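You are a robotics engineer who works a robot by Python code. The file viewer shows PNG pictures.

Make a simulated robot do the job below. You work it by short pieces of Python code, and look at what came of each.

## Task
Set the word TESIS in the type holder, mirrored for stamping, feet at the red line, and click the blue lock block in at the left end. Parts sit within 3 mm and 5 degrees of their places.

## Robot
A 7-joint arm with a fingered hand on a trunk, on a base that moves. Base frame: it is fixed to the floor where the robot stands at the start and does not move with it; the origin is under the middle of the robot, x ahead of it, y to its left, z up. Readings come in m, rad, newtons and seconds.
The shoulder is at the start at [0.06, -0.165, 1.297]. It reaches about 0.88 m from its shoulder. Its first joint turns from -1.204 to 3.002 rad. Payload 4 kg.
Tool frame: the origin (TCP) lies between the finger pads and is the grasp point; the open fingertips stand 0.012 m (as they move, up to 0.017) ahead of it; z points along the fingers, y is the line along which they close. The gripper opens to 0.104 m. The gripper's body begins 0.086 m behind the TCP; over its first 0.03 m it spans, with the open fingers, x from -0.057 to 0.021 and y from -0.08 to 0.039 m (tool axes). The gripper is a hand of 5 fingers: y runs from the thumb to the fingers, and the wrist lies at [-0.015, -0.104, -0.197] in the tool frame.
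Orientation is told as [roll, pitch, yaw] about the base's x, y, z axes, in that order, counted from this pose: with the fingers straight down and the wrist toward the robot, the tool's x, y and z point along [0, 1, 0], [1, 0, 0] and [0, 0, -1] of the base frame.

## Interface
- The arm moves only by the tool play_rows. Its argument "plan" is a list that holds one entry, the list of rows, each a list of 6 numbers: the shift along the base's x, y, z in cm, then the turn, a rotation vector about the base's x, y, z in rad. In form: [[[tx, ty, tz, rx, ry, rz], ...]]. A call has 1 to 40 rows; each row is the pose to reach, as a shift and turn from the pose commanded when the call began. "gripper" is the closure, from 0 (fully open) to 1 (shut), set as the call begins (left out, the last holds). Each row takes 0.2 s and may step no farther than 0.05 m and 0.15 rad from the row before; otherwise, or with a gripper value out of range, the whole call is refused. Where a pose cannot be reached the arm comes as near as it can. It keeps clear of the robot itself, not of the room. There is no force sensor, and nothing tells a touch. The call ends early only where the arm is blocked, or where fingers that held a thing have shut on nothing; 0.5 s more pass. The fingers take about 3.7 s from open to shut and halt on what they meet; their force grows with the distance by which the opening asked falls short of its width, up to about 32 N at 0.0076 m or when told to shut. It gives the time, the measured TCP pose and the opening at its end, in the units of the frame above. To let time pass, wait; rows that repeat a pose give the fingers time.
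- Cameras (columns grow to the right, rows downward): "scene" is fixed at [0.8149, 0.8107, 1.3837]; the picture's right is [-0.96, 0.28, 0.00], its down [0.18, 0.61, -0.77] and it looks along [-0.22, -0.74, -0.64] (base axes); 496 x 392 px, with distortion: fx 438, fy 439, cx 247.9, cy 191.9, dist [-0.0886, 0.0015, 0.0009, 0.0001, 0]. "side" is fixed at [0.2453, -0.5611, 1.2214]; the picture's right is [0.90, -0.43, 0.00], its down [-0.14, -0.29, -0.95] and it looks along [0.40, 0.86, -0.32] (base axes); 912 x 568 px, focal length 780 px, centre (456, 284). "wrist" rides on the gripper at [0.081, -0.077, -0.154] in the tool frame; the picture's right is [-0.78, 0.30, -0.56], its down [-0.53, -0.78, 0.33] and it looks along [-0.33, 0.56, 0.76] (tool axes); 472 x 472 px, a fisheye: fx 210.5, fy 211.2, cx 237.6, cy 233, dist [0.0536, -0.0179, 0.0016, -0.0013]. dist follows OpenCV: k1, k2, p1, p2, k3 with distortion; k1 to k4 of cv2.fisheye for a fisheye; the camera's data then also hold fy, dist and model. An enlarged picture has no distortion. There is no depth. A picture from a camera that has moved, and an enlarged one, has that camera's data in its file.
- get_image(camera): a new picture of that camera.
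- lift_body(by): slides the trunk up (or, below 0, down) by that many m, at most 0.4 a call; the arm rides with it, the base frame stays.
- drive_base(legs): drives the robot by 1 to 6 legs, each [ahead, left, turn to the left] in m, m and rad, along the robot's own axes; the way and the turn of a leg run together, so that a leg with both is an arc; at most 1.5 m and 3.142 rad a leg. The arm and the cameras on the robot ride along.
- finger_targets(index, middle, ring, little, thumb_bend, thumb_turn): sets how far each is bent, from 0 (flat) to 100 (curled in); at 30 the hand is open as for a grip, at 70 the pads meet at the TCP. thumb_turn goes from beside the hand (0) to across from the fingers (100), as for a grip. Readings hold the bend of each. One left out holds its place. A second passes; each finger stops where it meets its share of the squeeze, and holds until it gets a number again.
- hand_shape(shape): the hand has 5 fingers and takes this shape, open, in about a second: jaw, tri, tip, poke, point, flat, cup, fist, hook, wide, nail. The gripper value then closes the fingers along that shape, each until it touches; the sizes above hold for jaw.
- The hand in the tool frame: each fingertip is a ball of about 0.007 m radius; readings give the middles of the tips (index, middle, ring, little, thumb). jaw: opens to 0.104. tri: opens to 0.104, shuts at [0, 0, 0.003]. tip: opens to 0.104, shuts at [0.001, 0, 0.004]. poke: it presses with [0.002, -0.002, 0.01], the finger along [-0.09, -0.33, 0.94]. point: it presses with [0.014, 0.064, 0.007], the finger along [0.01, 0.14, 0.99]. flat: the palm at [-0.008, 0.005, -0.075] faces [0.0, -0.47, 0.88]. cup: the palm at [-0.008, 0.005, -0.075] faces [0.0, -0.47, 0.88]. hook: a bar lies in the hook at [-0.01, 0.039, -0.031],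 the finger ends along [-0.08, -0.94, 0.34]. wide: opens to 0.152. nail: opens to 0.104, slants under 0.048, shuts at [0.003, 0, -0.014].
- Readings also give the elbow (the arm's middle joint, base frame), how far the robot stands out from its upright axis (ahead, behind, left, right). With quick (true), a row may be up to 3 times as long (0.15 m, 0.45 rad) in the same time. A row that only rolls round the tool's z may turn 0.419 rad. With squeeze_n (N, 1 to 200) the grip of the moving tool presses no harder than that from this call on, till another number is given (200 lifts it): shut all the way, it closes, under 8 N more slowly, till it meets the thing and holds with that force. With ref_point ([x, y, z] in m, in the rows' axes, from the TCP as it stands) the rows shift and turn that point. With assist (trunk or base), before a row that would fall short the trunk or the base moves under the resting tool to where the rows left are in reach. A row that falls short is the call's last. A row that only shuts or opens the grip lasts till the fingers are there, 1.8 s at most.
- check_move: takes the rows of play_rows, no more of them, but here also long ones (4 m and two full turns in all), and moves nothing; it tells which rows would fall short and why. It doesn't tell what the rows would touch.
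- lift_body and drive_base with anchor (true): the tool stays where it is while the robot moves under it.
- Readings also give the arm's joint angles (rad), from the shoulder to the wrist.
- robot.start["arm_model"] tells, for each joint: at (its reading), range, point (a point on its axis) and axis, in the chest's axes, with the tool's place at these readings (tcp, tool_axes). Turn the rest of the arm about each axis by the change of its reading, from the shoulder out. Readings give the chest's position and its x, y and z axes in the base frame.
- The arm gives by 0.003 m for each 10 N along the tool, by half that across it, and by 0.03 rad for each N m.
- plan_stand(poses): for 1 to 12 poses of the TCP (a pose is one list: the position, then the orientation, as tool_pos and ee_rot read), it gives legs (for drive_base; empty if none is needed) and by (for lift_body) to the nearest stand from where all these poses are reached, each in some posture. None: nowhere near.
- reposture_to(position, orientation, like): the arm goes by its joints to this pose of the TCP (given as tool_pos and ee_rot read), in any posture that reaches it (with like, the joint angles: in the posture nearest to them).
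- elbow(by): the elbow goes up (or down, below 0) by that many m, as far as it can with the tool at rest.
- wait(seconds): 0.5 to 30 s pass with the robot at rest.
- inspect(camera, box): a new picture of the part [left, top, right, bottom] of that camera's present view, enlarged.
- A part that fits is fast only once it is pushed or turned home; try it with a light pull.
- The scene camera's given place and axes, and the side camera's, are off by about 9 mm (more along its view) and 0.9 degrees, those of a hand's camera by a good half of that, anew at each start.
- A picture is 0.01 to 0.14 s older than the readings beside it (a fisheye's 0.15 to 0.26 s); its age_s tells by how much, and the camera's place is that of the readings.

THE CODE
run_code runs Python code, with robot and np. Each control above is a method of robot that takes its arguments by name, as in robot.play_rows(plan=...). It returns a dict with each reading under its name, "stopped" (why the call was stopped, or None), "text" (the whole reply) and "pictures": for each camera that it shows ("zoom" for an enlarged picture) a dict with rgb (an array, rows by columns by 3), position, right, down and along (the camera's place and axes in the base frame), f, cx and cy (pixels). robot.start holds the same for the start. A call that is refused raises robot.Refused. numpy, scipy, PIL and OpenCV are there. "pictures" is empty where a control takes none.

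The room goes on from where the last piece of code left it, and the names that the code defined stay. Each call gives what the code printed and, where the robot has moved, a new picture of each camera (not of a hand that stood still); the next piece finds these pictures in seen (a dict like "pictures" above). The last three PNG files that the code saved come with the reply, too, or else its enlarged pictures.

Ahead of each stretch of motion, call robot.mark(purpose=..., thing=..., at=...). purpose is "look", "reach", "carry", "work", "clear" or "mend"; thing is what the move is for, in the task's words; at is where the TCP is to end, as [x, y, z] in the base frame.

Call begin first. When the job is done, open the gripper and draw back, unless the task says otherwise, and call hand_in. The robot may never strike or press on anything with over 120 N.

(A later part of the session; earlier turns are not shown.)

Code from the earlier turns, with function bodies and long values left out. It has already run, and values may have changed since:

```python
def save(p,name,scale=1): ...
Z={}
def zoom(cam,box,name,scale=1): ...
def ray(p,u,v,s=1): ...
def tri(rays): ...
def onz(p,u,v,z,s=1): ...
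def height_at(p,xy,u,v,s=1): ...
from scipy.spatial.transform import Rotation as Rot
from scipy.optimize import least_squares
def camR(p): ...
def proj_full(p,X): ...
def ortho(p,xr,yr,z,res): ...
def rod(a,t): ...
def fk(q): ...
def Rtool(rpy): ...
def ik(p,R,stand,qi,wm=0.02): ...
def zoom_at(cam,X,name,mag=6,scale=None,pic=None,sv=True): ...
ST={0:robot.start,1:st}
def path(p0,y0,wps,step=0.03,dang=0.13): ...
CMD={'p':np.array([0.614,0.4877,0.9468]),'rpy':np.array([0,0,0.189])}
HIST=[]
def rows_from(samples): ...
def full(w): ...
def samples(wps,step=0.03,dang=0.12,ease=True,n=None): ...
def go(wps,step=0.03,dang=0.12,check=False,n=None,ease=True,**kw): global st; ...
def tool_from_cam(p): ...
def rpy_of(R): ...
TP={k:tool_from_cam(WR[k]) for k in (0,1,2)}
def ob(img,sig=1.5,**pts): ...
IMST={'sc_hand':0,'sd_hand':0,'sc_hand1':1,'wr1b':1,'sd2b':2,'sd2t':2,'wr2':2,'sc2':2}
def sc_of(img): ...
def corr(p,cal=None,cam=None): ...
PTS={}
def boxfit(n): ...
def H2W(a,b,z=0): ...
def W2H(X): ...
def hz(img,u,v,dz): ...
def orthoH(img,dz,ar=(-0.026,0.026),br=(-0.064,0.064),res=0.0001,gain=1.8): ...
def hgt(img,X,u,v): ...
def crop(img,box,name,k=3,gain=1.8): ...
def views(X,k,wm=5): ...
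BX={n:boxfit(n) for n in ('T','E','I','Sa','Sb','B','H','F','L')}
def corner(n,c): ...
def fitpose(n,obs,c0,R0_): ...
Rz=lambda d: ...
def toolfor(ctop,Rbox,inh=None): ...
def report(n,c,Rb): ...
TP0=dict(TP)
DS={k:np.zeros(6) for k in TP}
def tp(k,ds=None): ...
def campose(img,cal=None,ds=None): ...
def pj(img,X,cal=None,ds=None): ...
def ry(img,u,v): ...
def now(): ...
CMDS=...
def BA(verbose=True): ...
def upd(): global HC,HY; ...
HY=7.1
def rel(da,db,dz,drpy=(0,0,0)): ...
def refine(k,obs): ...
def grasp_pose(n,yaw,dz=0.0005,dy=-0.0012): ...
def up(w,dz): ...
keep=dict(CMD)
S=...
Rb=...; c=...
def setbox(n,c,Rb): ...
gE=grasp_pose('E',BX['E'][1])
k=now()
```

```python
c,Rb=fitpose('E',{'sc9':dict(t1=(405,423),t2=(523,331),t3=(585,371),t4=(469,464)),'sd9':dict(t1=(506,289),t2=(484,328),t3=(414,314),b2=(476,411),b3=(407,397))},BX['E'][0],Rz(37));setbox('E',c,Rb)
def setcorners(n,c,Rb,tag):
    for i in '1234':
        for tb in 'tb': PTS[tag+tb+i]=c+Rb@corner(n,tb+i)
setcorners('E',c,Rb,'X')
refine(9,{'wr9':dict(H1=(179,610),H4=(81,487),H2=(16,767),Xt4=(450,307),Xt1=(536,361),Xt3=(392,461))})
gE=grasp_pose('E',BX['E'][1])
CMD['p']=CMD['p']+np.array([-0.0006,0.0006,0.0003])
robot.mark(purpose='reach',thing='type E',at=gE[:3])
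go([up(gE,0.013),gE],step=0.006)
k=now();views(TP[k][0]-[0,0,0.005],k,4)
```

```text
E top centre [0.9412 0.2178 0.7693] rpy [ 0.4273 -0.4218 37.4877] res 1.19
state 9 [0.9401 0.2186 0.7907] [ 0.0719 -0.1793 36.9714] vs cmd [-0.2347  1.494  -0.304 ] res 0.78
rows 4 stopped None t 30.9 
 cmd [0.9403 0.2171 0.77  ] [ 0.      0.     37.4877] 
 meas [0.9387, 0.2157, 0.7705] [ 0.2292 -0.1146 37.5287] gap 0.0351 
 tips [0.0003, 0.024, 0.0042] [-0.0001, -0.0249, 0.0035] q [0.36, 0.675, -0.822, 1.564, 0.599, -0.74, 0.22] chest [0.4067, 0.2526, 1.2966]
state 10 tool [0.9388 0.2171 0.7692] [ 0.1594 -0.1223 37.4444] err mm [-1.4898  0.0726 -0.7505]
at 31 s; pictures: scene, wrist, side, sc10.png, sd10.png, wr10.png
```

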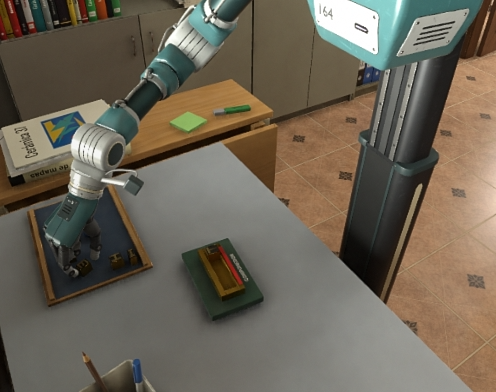

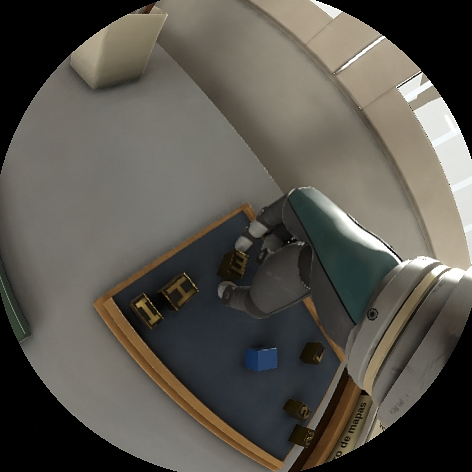

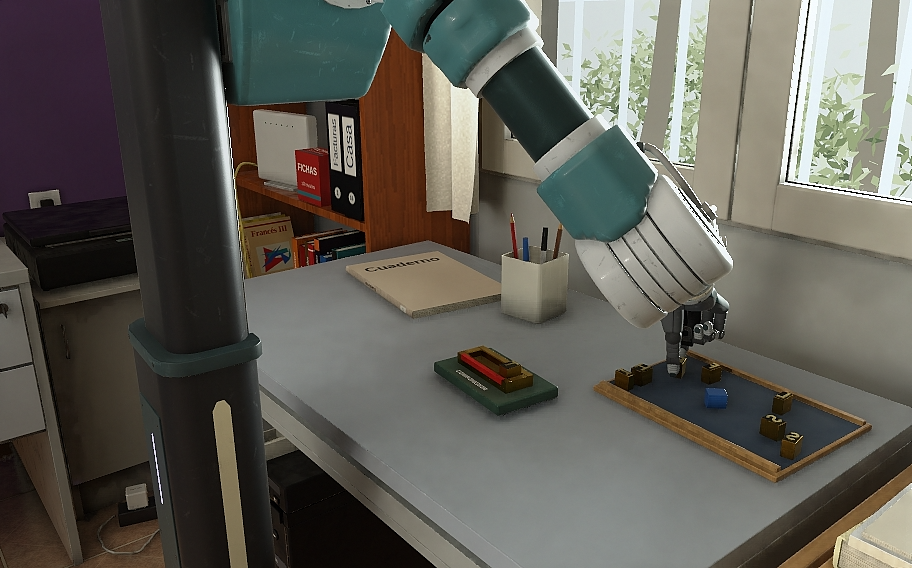

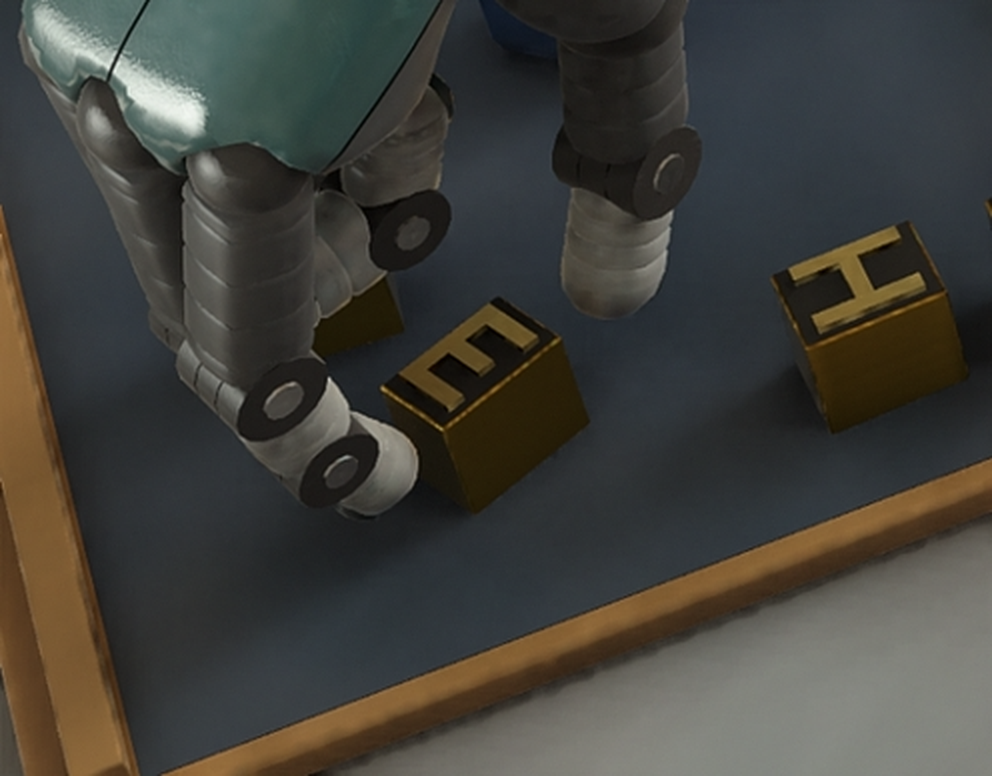

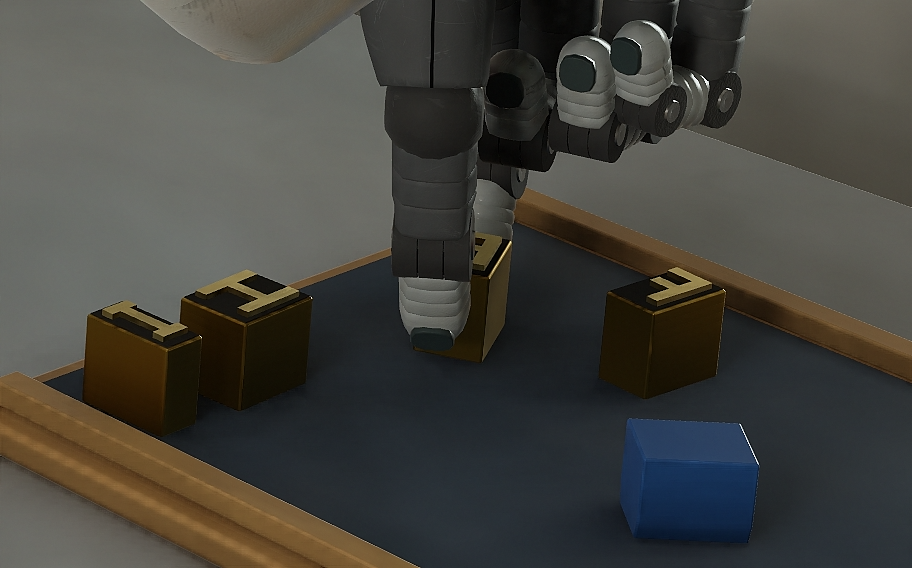

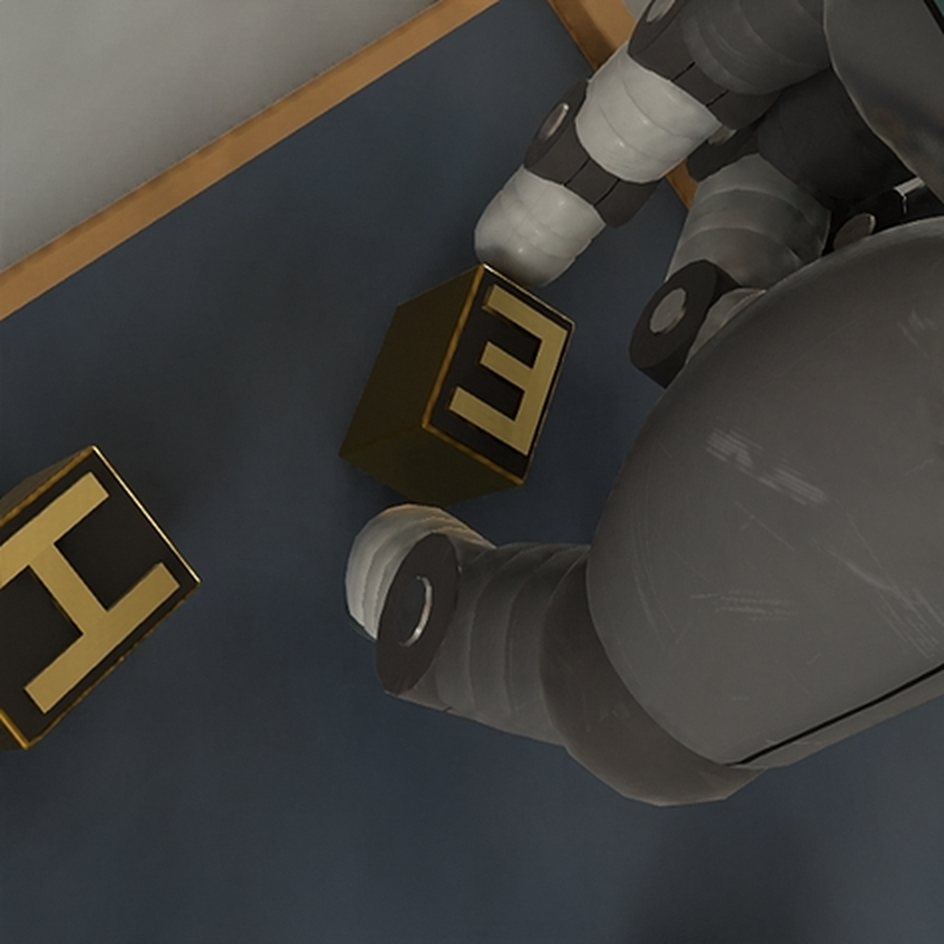

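```python
refine(10,{'wr10':dict(H1=(201,581),H4=(94,445),H2=(25,749),Xt4=(483,263),Xt1=(575,321),Xt3=(426,427),Xt2=(524,483),Xb3=(339,455))})
t,R=TP[10];d=R.T@(BX['E'][0]-t);print(d*1000)
def close(sq=10):
    go([rel(0,0,0)],n=1,gripper=1.0,squeeze_n=sq)
if abs(d[0])<0.0013:
    close();k=now();views(TP[k][0]-[0,0,0.005],k,4)
```

```text
state 10 [0.9389 0.2161 0.7689] [ 0.2078 -0.1047 37.4342] vs cmd [-1.3827 -1.009  -1.0601] res 1.57
[-0.0361  2.9123 -0.5549]
rows 1 stopped None t 32.4 
 cmd [0.9403 0.2171 0.77  ] [ 0.      0.     37.4877] 
 meas [0.9387, 0.2158, 0.7704] [ 0.2292  0.     37.5287] gap 0.0187 
 tips [0.0005, 0.0159, 0.004] [0.0003, -0.0178, 0.003] q [0.36, 0.675, -0.822, 1.564, 0.599, -0.74, 0.22] chest [0.4069, 0.2527, 1.2966]
state 11 tool [0.9388 0.2172 0.7692] [ 0.1656 -0.1014 37.4393] err mm [-1.4459  0.1418 -0.7872]
at 32 s; pictures: scene, wrist, side, sc11.png, sd11.png, wr11.png
```

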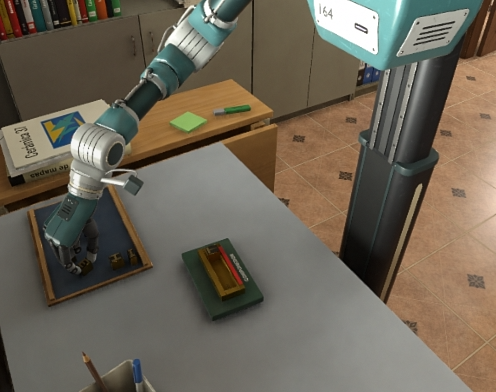

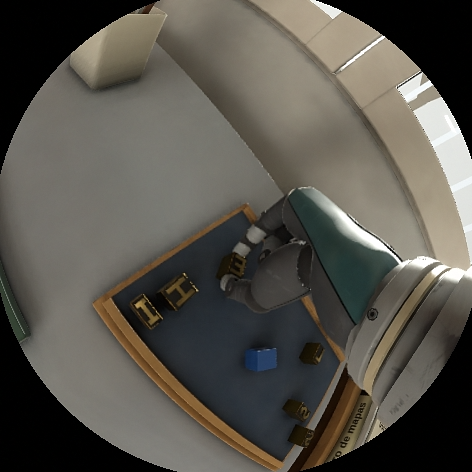

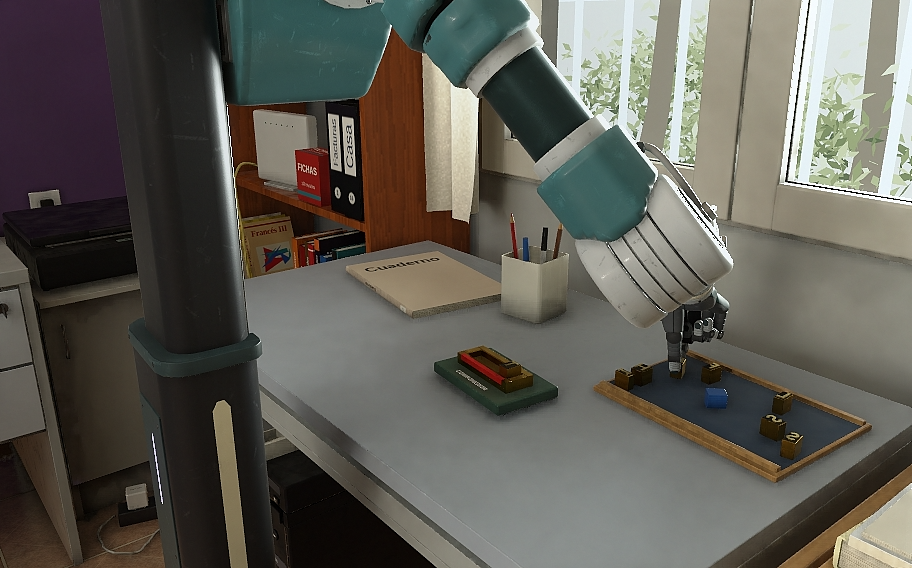

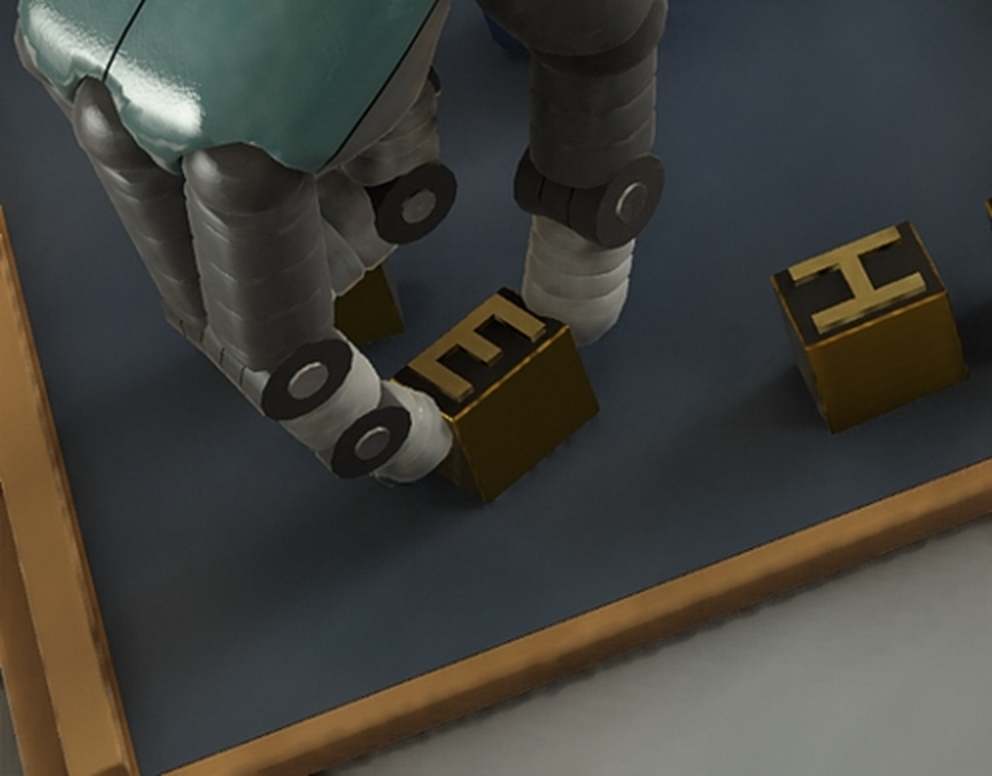

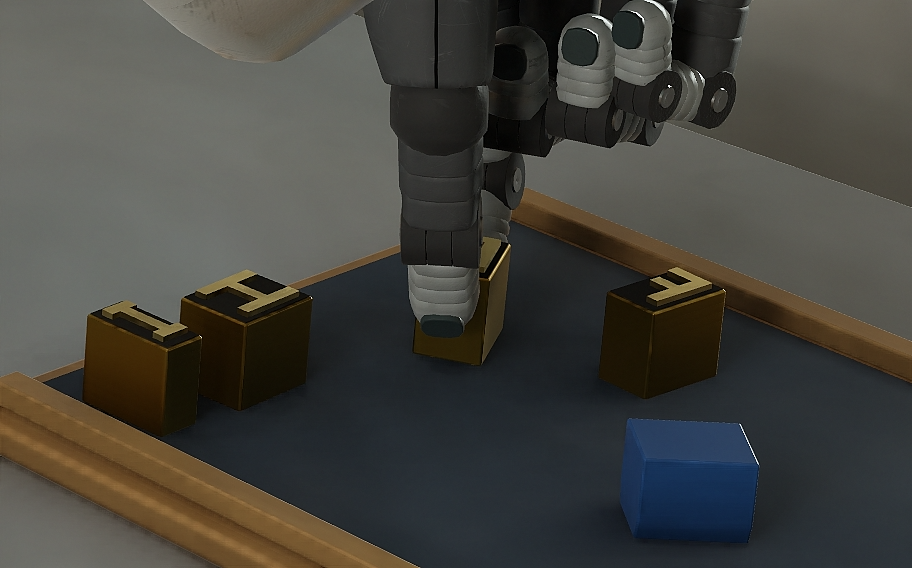

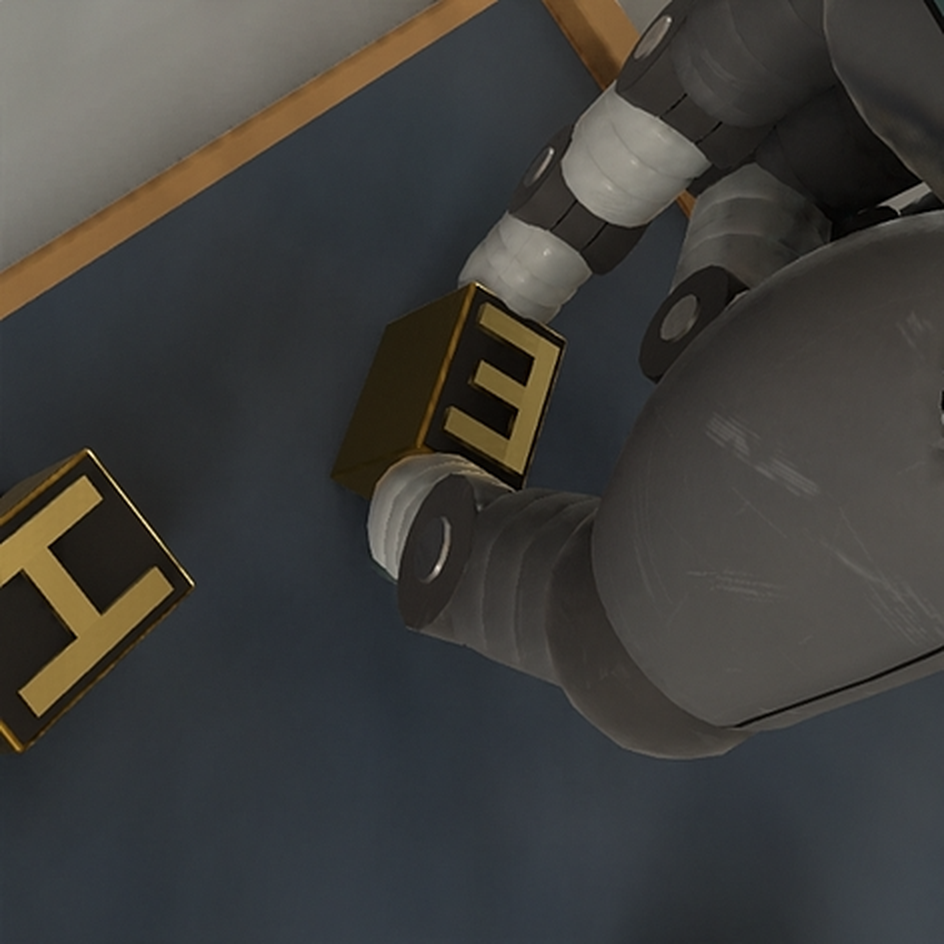

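```python
refine(11,{'wr11':dict(H1=(195,585),H4=(88,448),H2=(20,753))})
c,Rb=fitpose('E',{'wr11':dict(t4=(475,283),t1=(566,341),t3=(420,447),b3=(331,475)),'sc11':dict(t2=(508,288),t3=(569,327),t4=(454,420),b4=(485,504),b3=(599,410)),'sd11':dict(t1=(511,244),t2=(489,282),b2=(482,365),b3=(413,351))},BX['E'][0],Rz(37))
def inhand(k,c,Rb):
    t,R=TP[k];o=(R.T@(c-t),R.T@Rb);print('in hand',o[0]*1000);return o
INH=inhand(11,c,Rb)
tw=toolfor(H2W(0,-0.0165,0.022+0.004),Rz(HY));print(tw)
robot.mark(purpose='carry',thing='type E',at=[float(x) for x in toolfor(H2W(0,-0.0225,0.012),Rz(HY))[:3]])
p=CMD['p'];y=np.degrees(CMD['rpy'][2])
go([rel(0,0,27),[p[0]-0.03,p[1]+0.01,0.818,y-3],[tw[0]+0.015,tw[1]-0.001,0.830,tw[3],tw[4],tw[5]+1],up(tw,0.015),tw],step=[0.011,0.025,0.035,0.013,0.007])
k=now();views(TP[k][0]-[0,0,0.015],k,4)
```

```text
state 11 [0.9393 0.2161 0.7698] [ 0.1648 -0.1151 37.3953] vs cmd [-0.9576 -0.9647 -0.1802] res 0.85
E top centre [0.9398 0.2161 0.7696] rpy [ 0.4352  0.1845 37.7076] res 1.21
in hand [-0.2803  0.3891  0.2023]
[np.float64(0.6998136871193202), np.float64(0.293479089354972), np.float64(0.8017878292062821), np.float64(-0.2693581527809417), np.float64(-0.3020327046692182), np.float64(6.789913165572419)]
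rows 17 stopped None t 36.1 
 cmd [0.6998 0.2935 0.8018] [-0.2694 -0.302   6.7899] 
 meas [0.6986, 0.2926, 0.8037] [-0.1146 -0.1146  7.1047] gap 0.0186 
 tips [0.0005, 0.0159, 0.004] [0.0003, -0.0178, 0.003] q [-0.195, 0.415, -0.901, 2.131, -0.469, -1.358, 1.068] chest [0.4039, 0.2524, 1.2975]
state 12 tool [0.7003 0.2938 0.8039] [-0.2236 -0.2844  6.9578] err mm [0.4861 0.2955 2.1123]
at 36 s; pictures: scene, wrist, side, sc12.png, sd12.png, wr12.png
```

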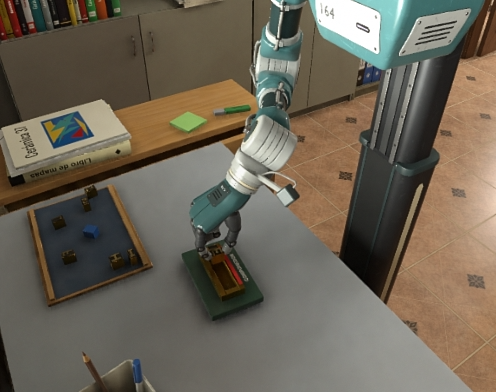

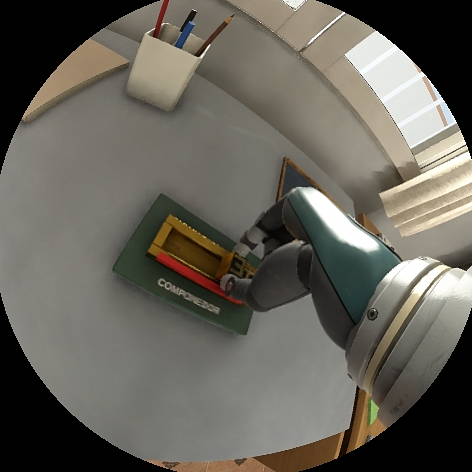

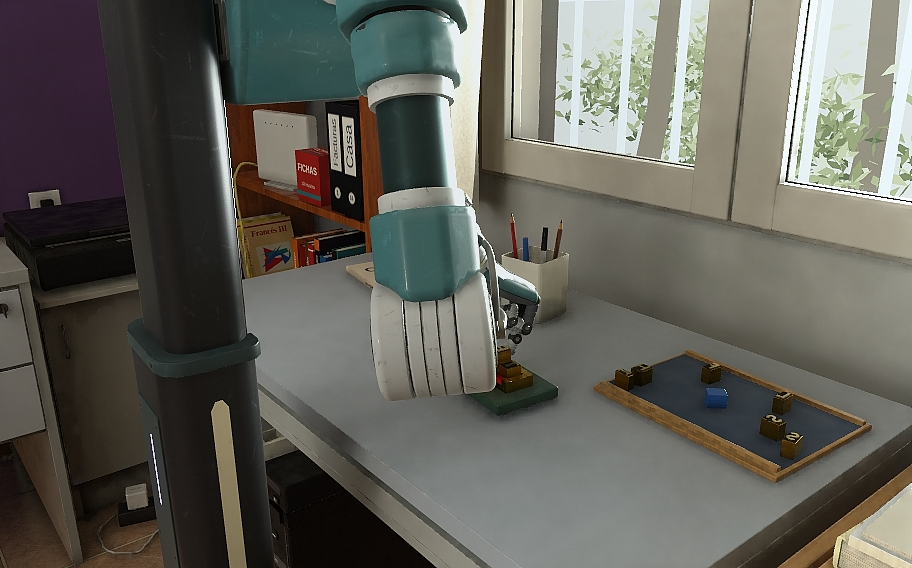

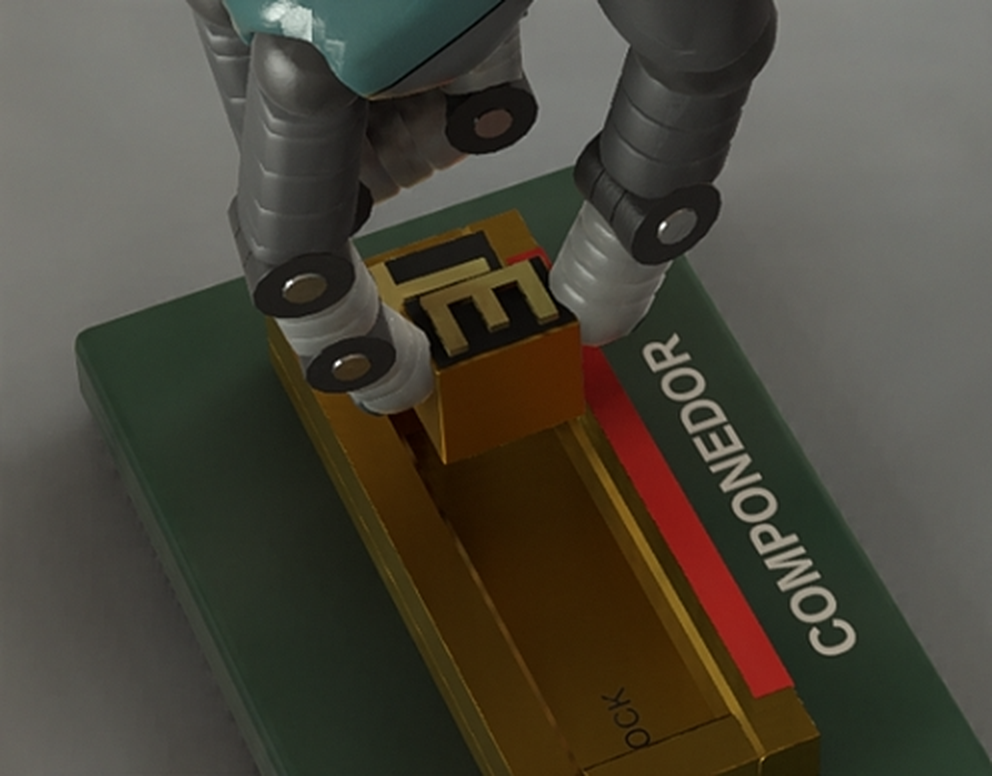

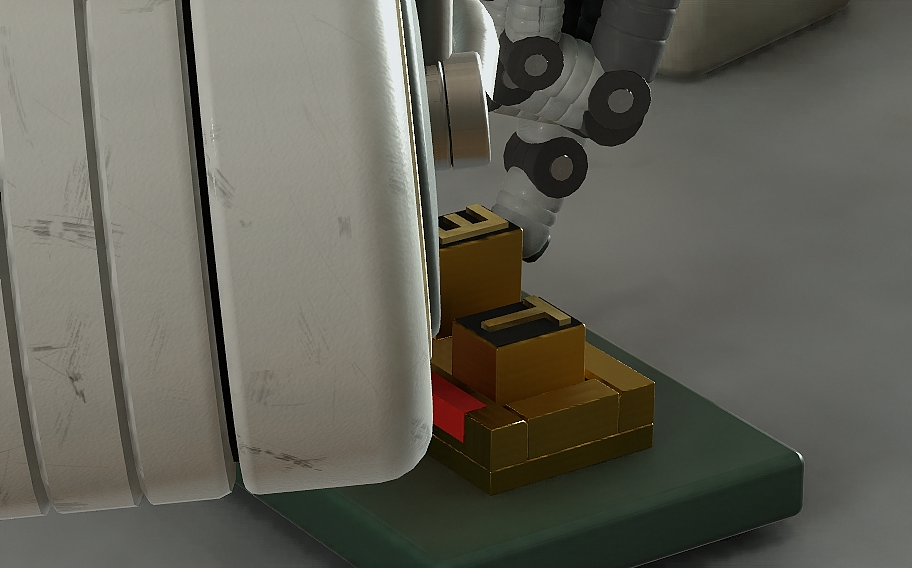

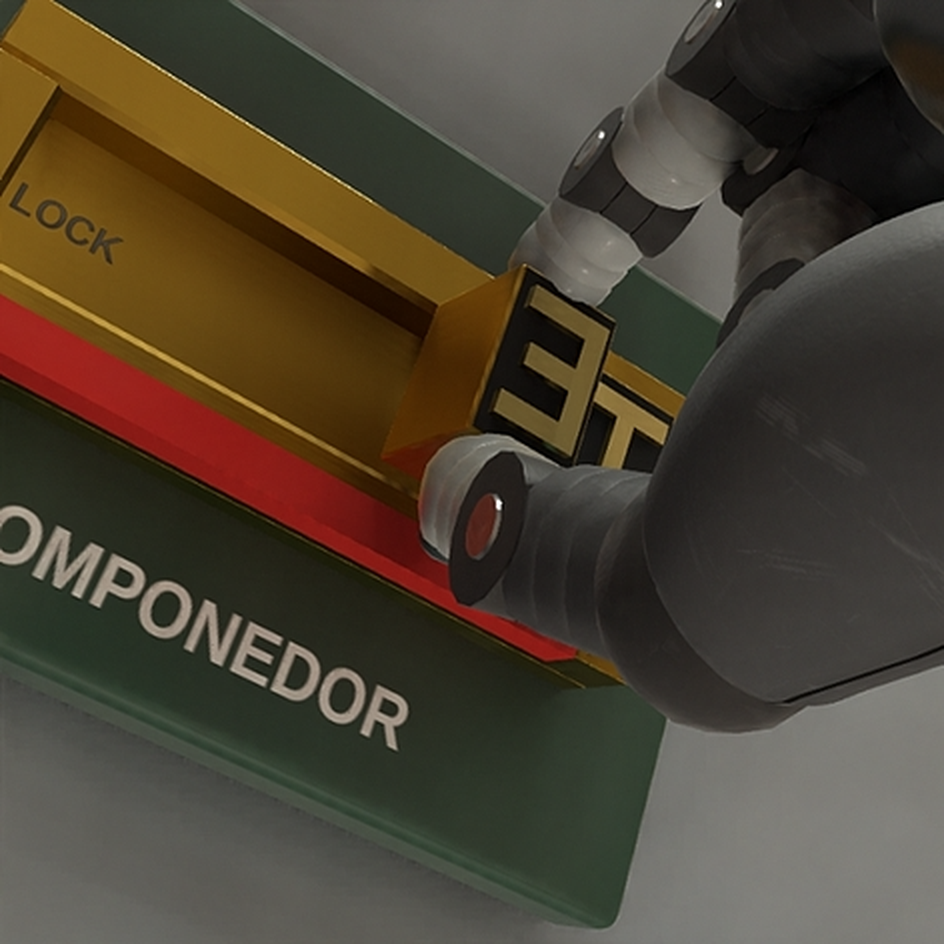

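```python
def fitjoint(k,n,obs,R0_,fixed=None):
    # box pose and hand pose together
    def f(x):
        R=Rot.from_rotvec(x[3:6]).as_matrix()@R0_;ds={k:x[6:]}
        o=[(pj(im,x[:3]+R@corner(n,c),None,ds)[0]-uv)/(1.3 if im[:2]=='sd' else 1.8) for im,d in obs.items() for c,uv in d.items()]
        if fixed: o+=[(pj(im,PTS[m],None,ds)[0]-uv)/2 for im,d in fixed.items() for m,uv in d.items()]
        return np.concatenate(o+[x[3:6]/0.2,x[6:9]/0.0013,x[9:]/0.003,(TP0[k][0]+x[6:9]-ST[k]['tool_pos'])/0.001])
    s=least_squares(f,np.r_[TP0[k][0],np.zeros(9)],x_scale=[.001]*3+[.03]*3+[.001]*6)
    R=Rot.from_rotvec(s.x[3:6]).as_matrix()@R0_;DS[k]=s.x[6:];TP[k]=tp(k)
    print(n,'top centre',s.x[:3],'rpy',np.degrees(Rot.from_matrix(R).as_euler('xyz')),'res',np.abs(s.fun).max().round(2),'tool vs cmd',1000*(TP[k][0]-CMDS[k][0]))
    return s.x[:3],R
c,Rb=fitjoint(12,'E',{'wr12':dict(t4=(525,264),t1=(616,322),t3=(471,428),b3=(381,456),b4=(438,305)),'sc12':dict(t2=(541,255),t3=(578,320),t4=(437,369),b4=(445,465),b3=(585,414)),'sd12':dict(t1=(522,228))},Rz(HY),{'wr12':dict(r2=(578,657),hBb=(582,689))})
report('E',c,Rb);INH=inhand(12,c,Rb)
print(pj('sc12',PTS['r3']),pj('sc12',PTS['r4']),pj('sc12',PTS['hB']),pj('sd12',PTS['hA']))
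```

```text
E top centre [0.6993 0.2933 0.8029] rpy [1.5695 0.5465 7.3642] res 5.64 tool vs cmd [-1.0458  0.226   1.3204]
top [ -0.9176 -16.3469  27.3557] bottom [ -1.1253 -15.7589   5.8647] rpy in holder [1.5695 0.5465 0.2642]
in hand [-0.4809  0.4834  0.1644]
[[755.0549 695.6629]] [[792.4724 683.8127]] [[516.2372 208.7636]] [[653.2147 381.6634]]
at 36 s; pictures: none, as the robot has not moved
```

```python
zoom_at('wrist',H2W(0,0.035),'wr12b',5);IMST['wr12b']=12
c,Rb=fitjoint(12,'E',{'wr12':dict(t4=(525,264),t1=(616,322),t3=(471,428),b3=(381,456),b4=(438,305)),'sc12':dict(t2=(541,255),t3=(578,320),t4=(437,369),b4=(445,465),b3=(585,414)),'sd12':dict(t1=(522,228))},Rz(HY))
report('E',c,Rb)
for n in ('hC','hD','r3','r4','hCb'): print(n,pj('wr12b',PTS[n]))
for n in ('r2','hBb'): print(n,pj('wr12',PTS[n]))
```

```text
E top centre [0.6994 0.2931 0.803 ] rpy [1.2776 0.4984 7.4231] res 1.16 tool vs cmd [-1.018   0.07    1.7191]
top [ -0.8733 -16.5128  27.4284] bottom [ -1.0629 -16.0345   5.9346] rpy in holder [1.2776 0.4984 0.3231]
hC [[204.0271 458.3516]]
hD [[427.3637 118.3967]]
r3 [[335.81   461.0229]]
r4 [[301.0227 511.3999]]
hCb [[173.6916 498.0266]]
r2 [[574.692  659.1259]]
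hBb [[564.6691 687.3021]]
at 36 s; pictures: wr12b.png
```

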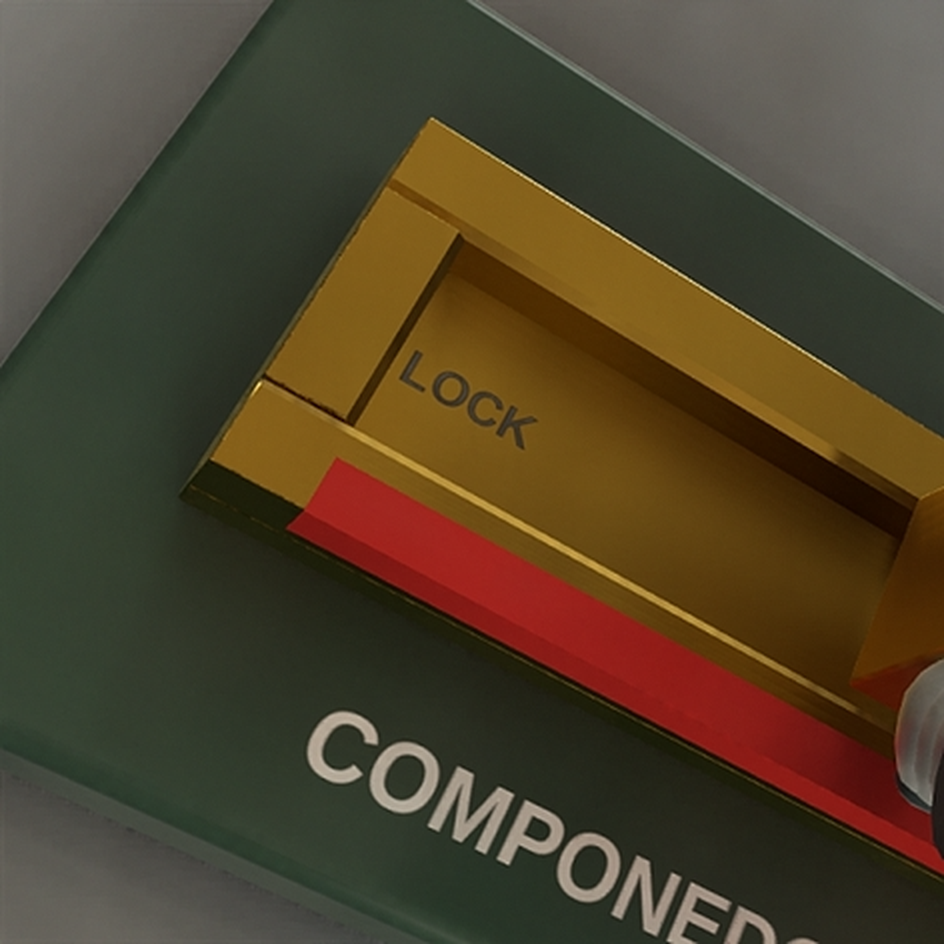

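```python
go([rel(1.15,-0.7,-3,(-0.8,0,-0.2)),rel(1.15,-2.0,-12,(-0.8,0,-0.2)),rel(1.15,-6.0,-14.0,(-0.8,0,-0.2))],step=[0.002,0.003,0.002])
k=now();views(TP[k][0]-[0,0,0.008],k,4)
```

```text
rows 7 stopped None t 37.9 
 cmd [0.7017 0.2877 0.7878] [-1.0694 -0.302   6.5899] 
 meas [0.7014, 0.2878, 0.7882] [-0.8021 -0.0573  6.7609] gap 0.0186 
 tips [0.0005, 0.0159, 0.004] [0.0003, -0.0178, 0.003] q [-0.201, 0.421, -0.894, 2.094, -0.478, -1.328, 1.082] chest [0.404, 0.2524, 1.2975]
state 13 tool [0.7014 0.2887 0.789 ] [-0.9368 -0.3124  6.653 ] err mm [-0.291   1.0651  1.1801]
at 38 s; pictures: scene, wrist, side, sc13.png, sd13.png, wr13.png
```

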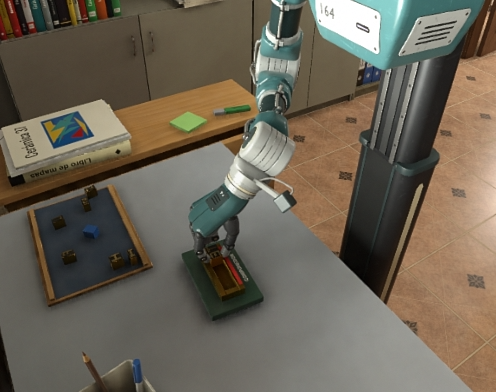

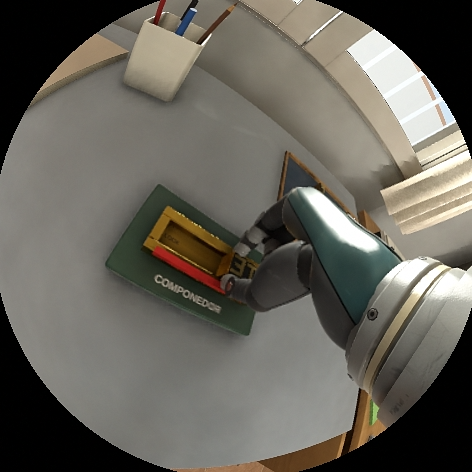

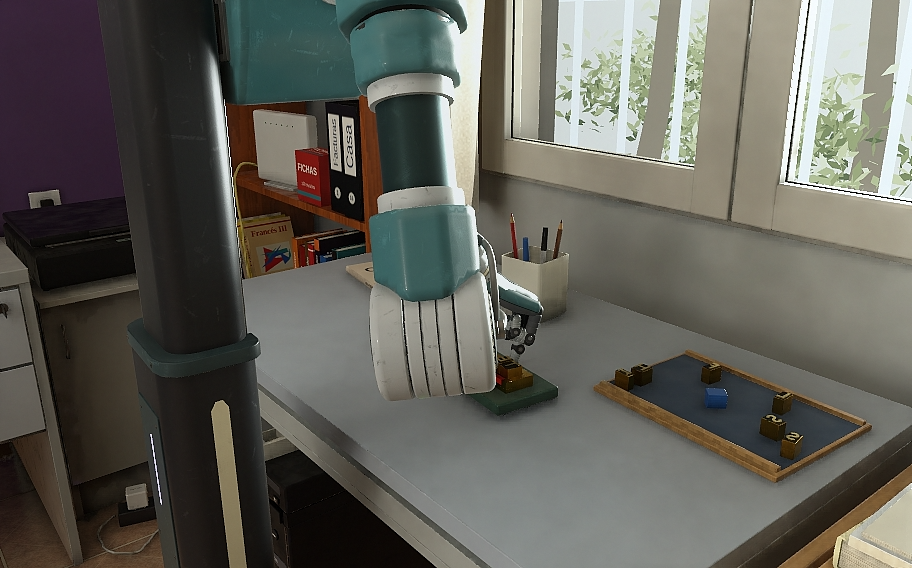

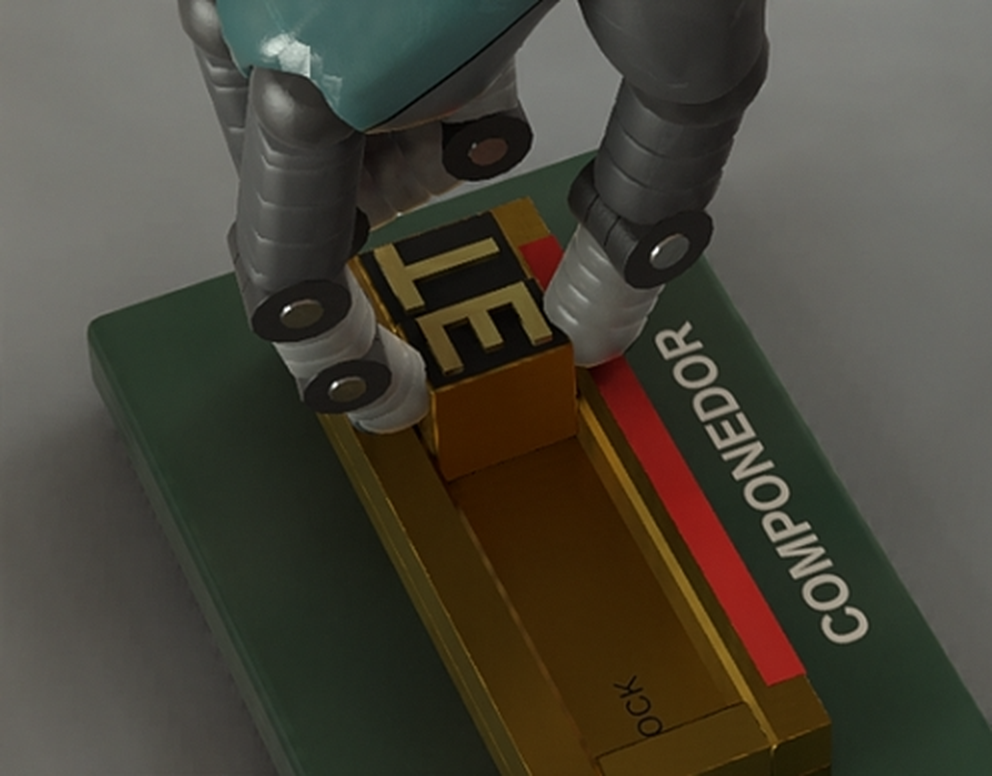

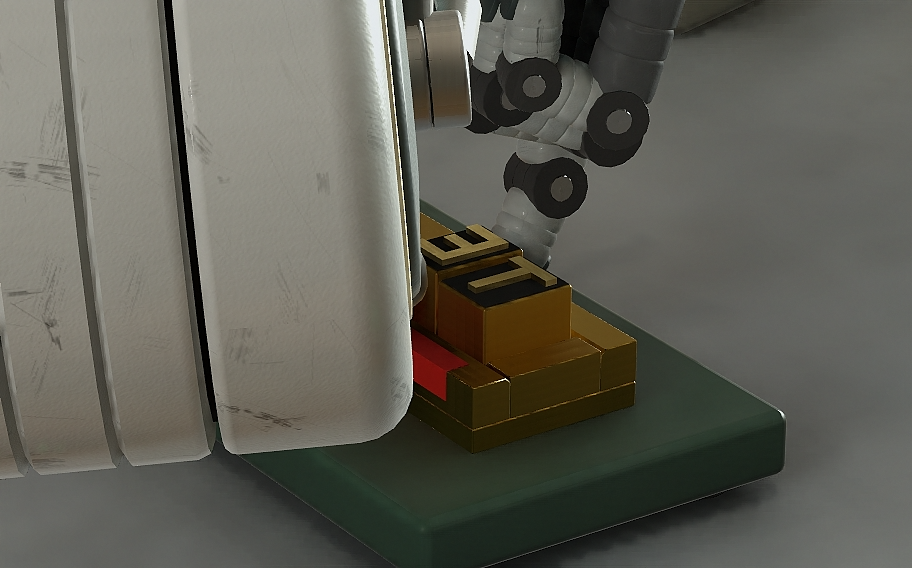

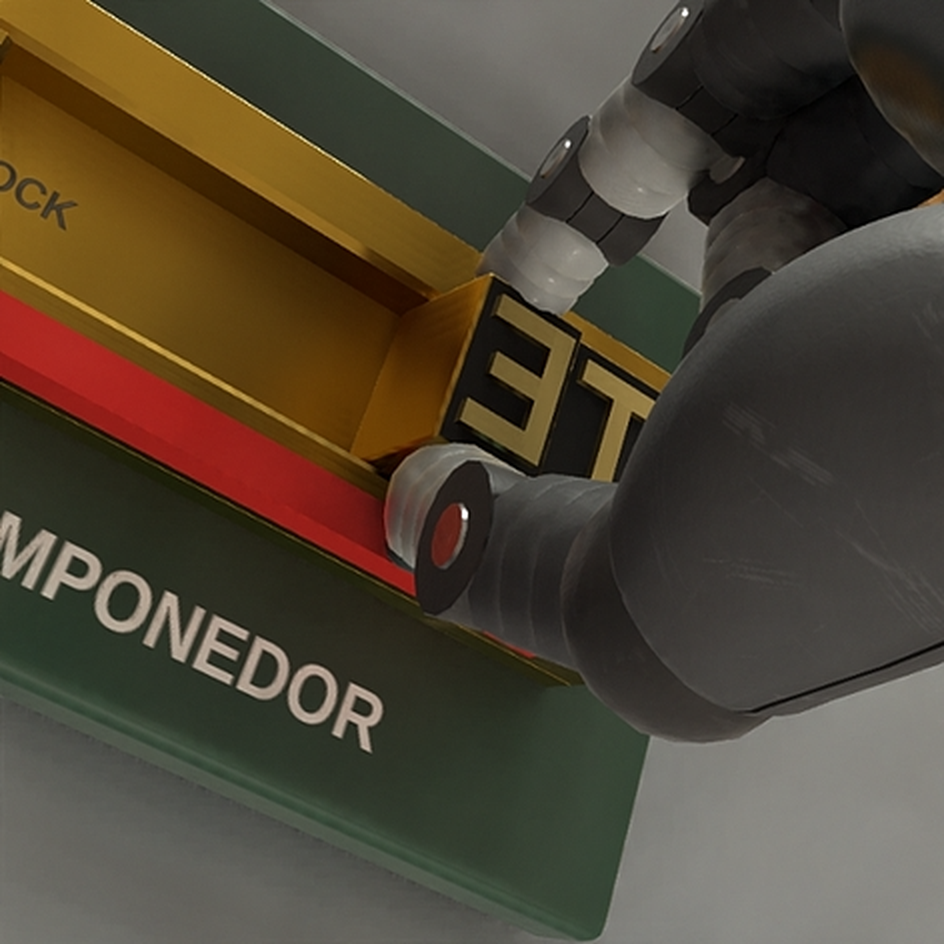

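```python
c,Rb=fitjoint(13,'E',{'wr13':dict(t4=(491,274),t1=(583,332),t3=(438,438)),'sc13':dict(t3=(572,342),t4=(432,390)),'sd13':dict(t1=(523,250),t2=(437,272))},Rz(HY))
report('E',c,Rb)
c2,Rb2=fitpose('T',{'sd13':dict(t4=(485,309),t3=(571,285),t1=(439,281)),'sc13':dict(t4=(493,210),t3=(357,257))},H2W(0,-0.04,0.012),Rz(HY+180));report('T',c2,Rb2)
```

```text
E top centre [0.7012 0.2873 0.7895] rpy [1.4133 1.0198 7.2162] res 1.1 tool vs cmd [-0.4036 -0.3664  1.0803]
top [  0.1782 -22.5437  13.9476] bottom [ -0.2055 -22.0142  -7.5425] rpy in holder [1.4133 1.0198 0.1162]
T top centre [0.7032 0.2704 0.7875] rpy [  -0.4951   -0.4081 -172.5152] res 0.39
top [  0.1602 -39.5926  11.9333] bottom [  0.0058 -39.4079  -9.5654] rpy in holder [  -0.4951   -0.4081 -179.6152]
at 38 s; pictures: none, as the robot has not moved
```

```python
robot.mark(purpose='clear',thing='type E',at=[float(x) for x in rel(0,0,25)[:3]])
go([rel(0,0,0)],n=1,gripper=0.66)
gS=grasp_pose('Sb',BX['Sb'][1],dz=0.001,dy=-0.0004)
CMD['p']=CMD['p']+np.array([-0.0007,-0.0004,0.0])
robot.mark(purpose='reach',thing='first type S',at=gS[:3])
p=CMD['p']
go([rel(0,0,22),[p[0]+0.02,p[1]-0.027,0.824,9],[gS[0]-0.014,gS[1]+0.019,0.812,gS[3]-1],up(gS,0.021)],step=[0.011,0.025,0.038,0.014])
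k=now();views(TP[k][0]-[0,0,0.015],k,4)
zoom_at('scene',H2W(0,0,0),'scH');save(Z['sd%d'%k],'sd.png');save(Z['wr%d'%k],'wr.png',2)
for n in '1234': print(n,pj('wr%d'%k,PTS['Sb'+n]),pj('sd%d'%k,PTS['Sb'+n]))
```

```text
rows 1 stopped None t 39.6 
 cmd [0.7017 0.2877 0.7878] [-1.0694 -0.302   6.5899] 
 meas [0.7014, 0.288, 0.7884] [-0.8021 -0.0573  6.7609] gap 0.0342 
 tips [0.0005, 0.0248, 0.0042] [0.0002, -0.026, 0.0035] q [-0.201, 0.421, -0.894, 2.094, -0.478, -1.328, 1.082] chest [0.4039, 0.2524, 1.2975]
rows 18 stopped None t 43.8 
 cmd [ 0.9163 -0.0061  0.7915] [ 0.      0.     23.0358] 
 meas [0.9174, -0.0067, 0.792] [ 0.2292  0.2292 23.2621] gap 0.0342 
 tips [0.0005, 0.0248, 0.0042] [0.0002, -0.026, 0.0035] q [0.166, 1.176, -0.778, 1.632, 0.836, -0.424, 0.358] chest [0.4055, 0.2508, 1.2969]
state 14 tool [ 0.9183 -0.0049  0.7918] [ 0.2555  0.1356 23.1974] err mm [2.0095 1.2486 0.2184]
1 [[520.0546 370.2511]] [[513.9967 309.0754]]
2 [[466.6669 523.1484]] [[469.9048 356.4254]]
3 [[378.0785 474.694 ]] [[392.2035 330.6331]]
4 [[439.7957 320.5738]] [[438.8337 284.1625]]
at 44 s; pictures: scene, wrist, side, scH.png, sd.png, wr.png
```

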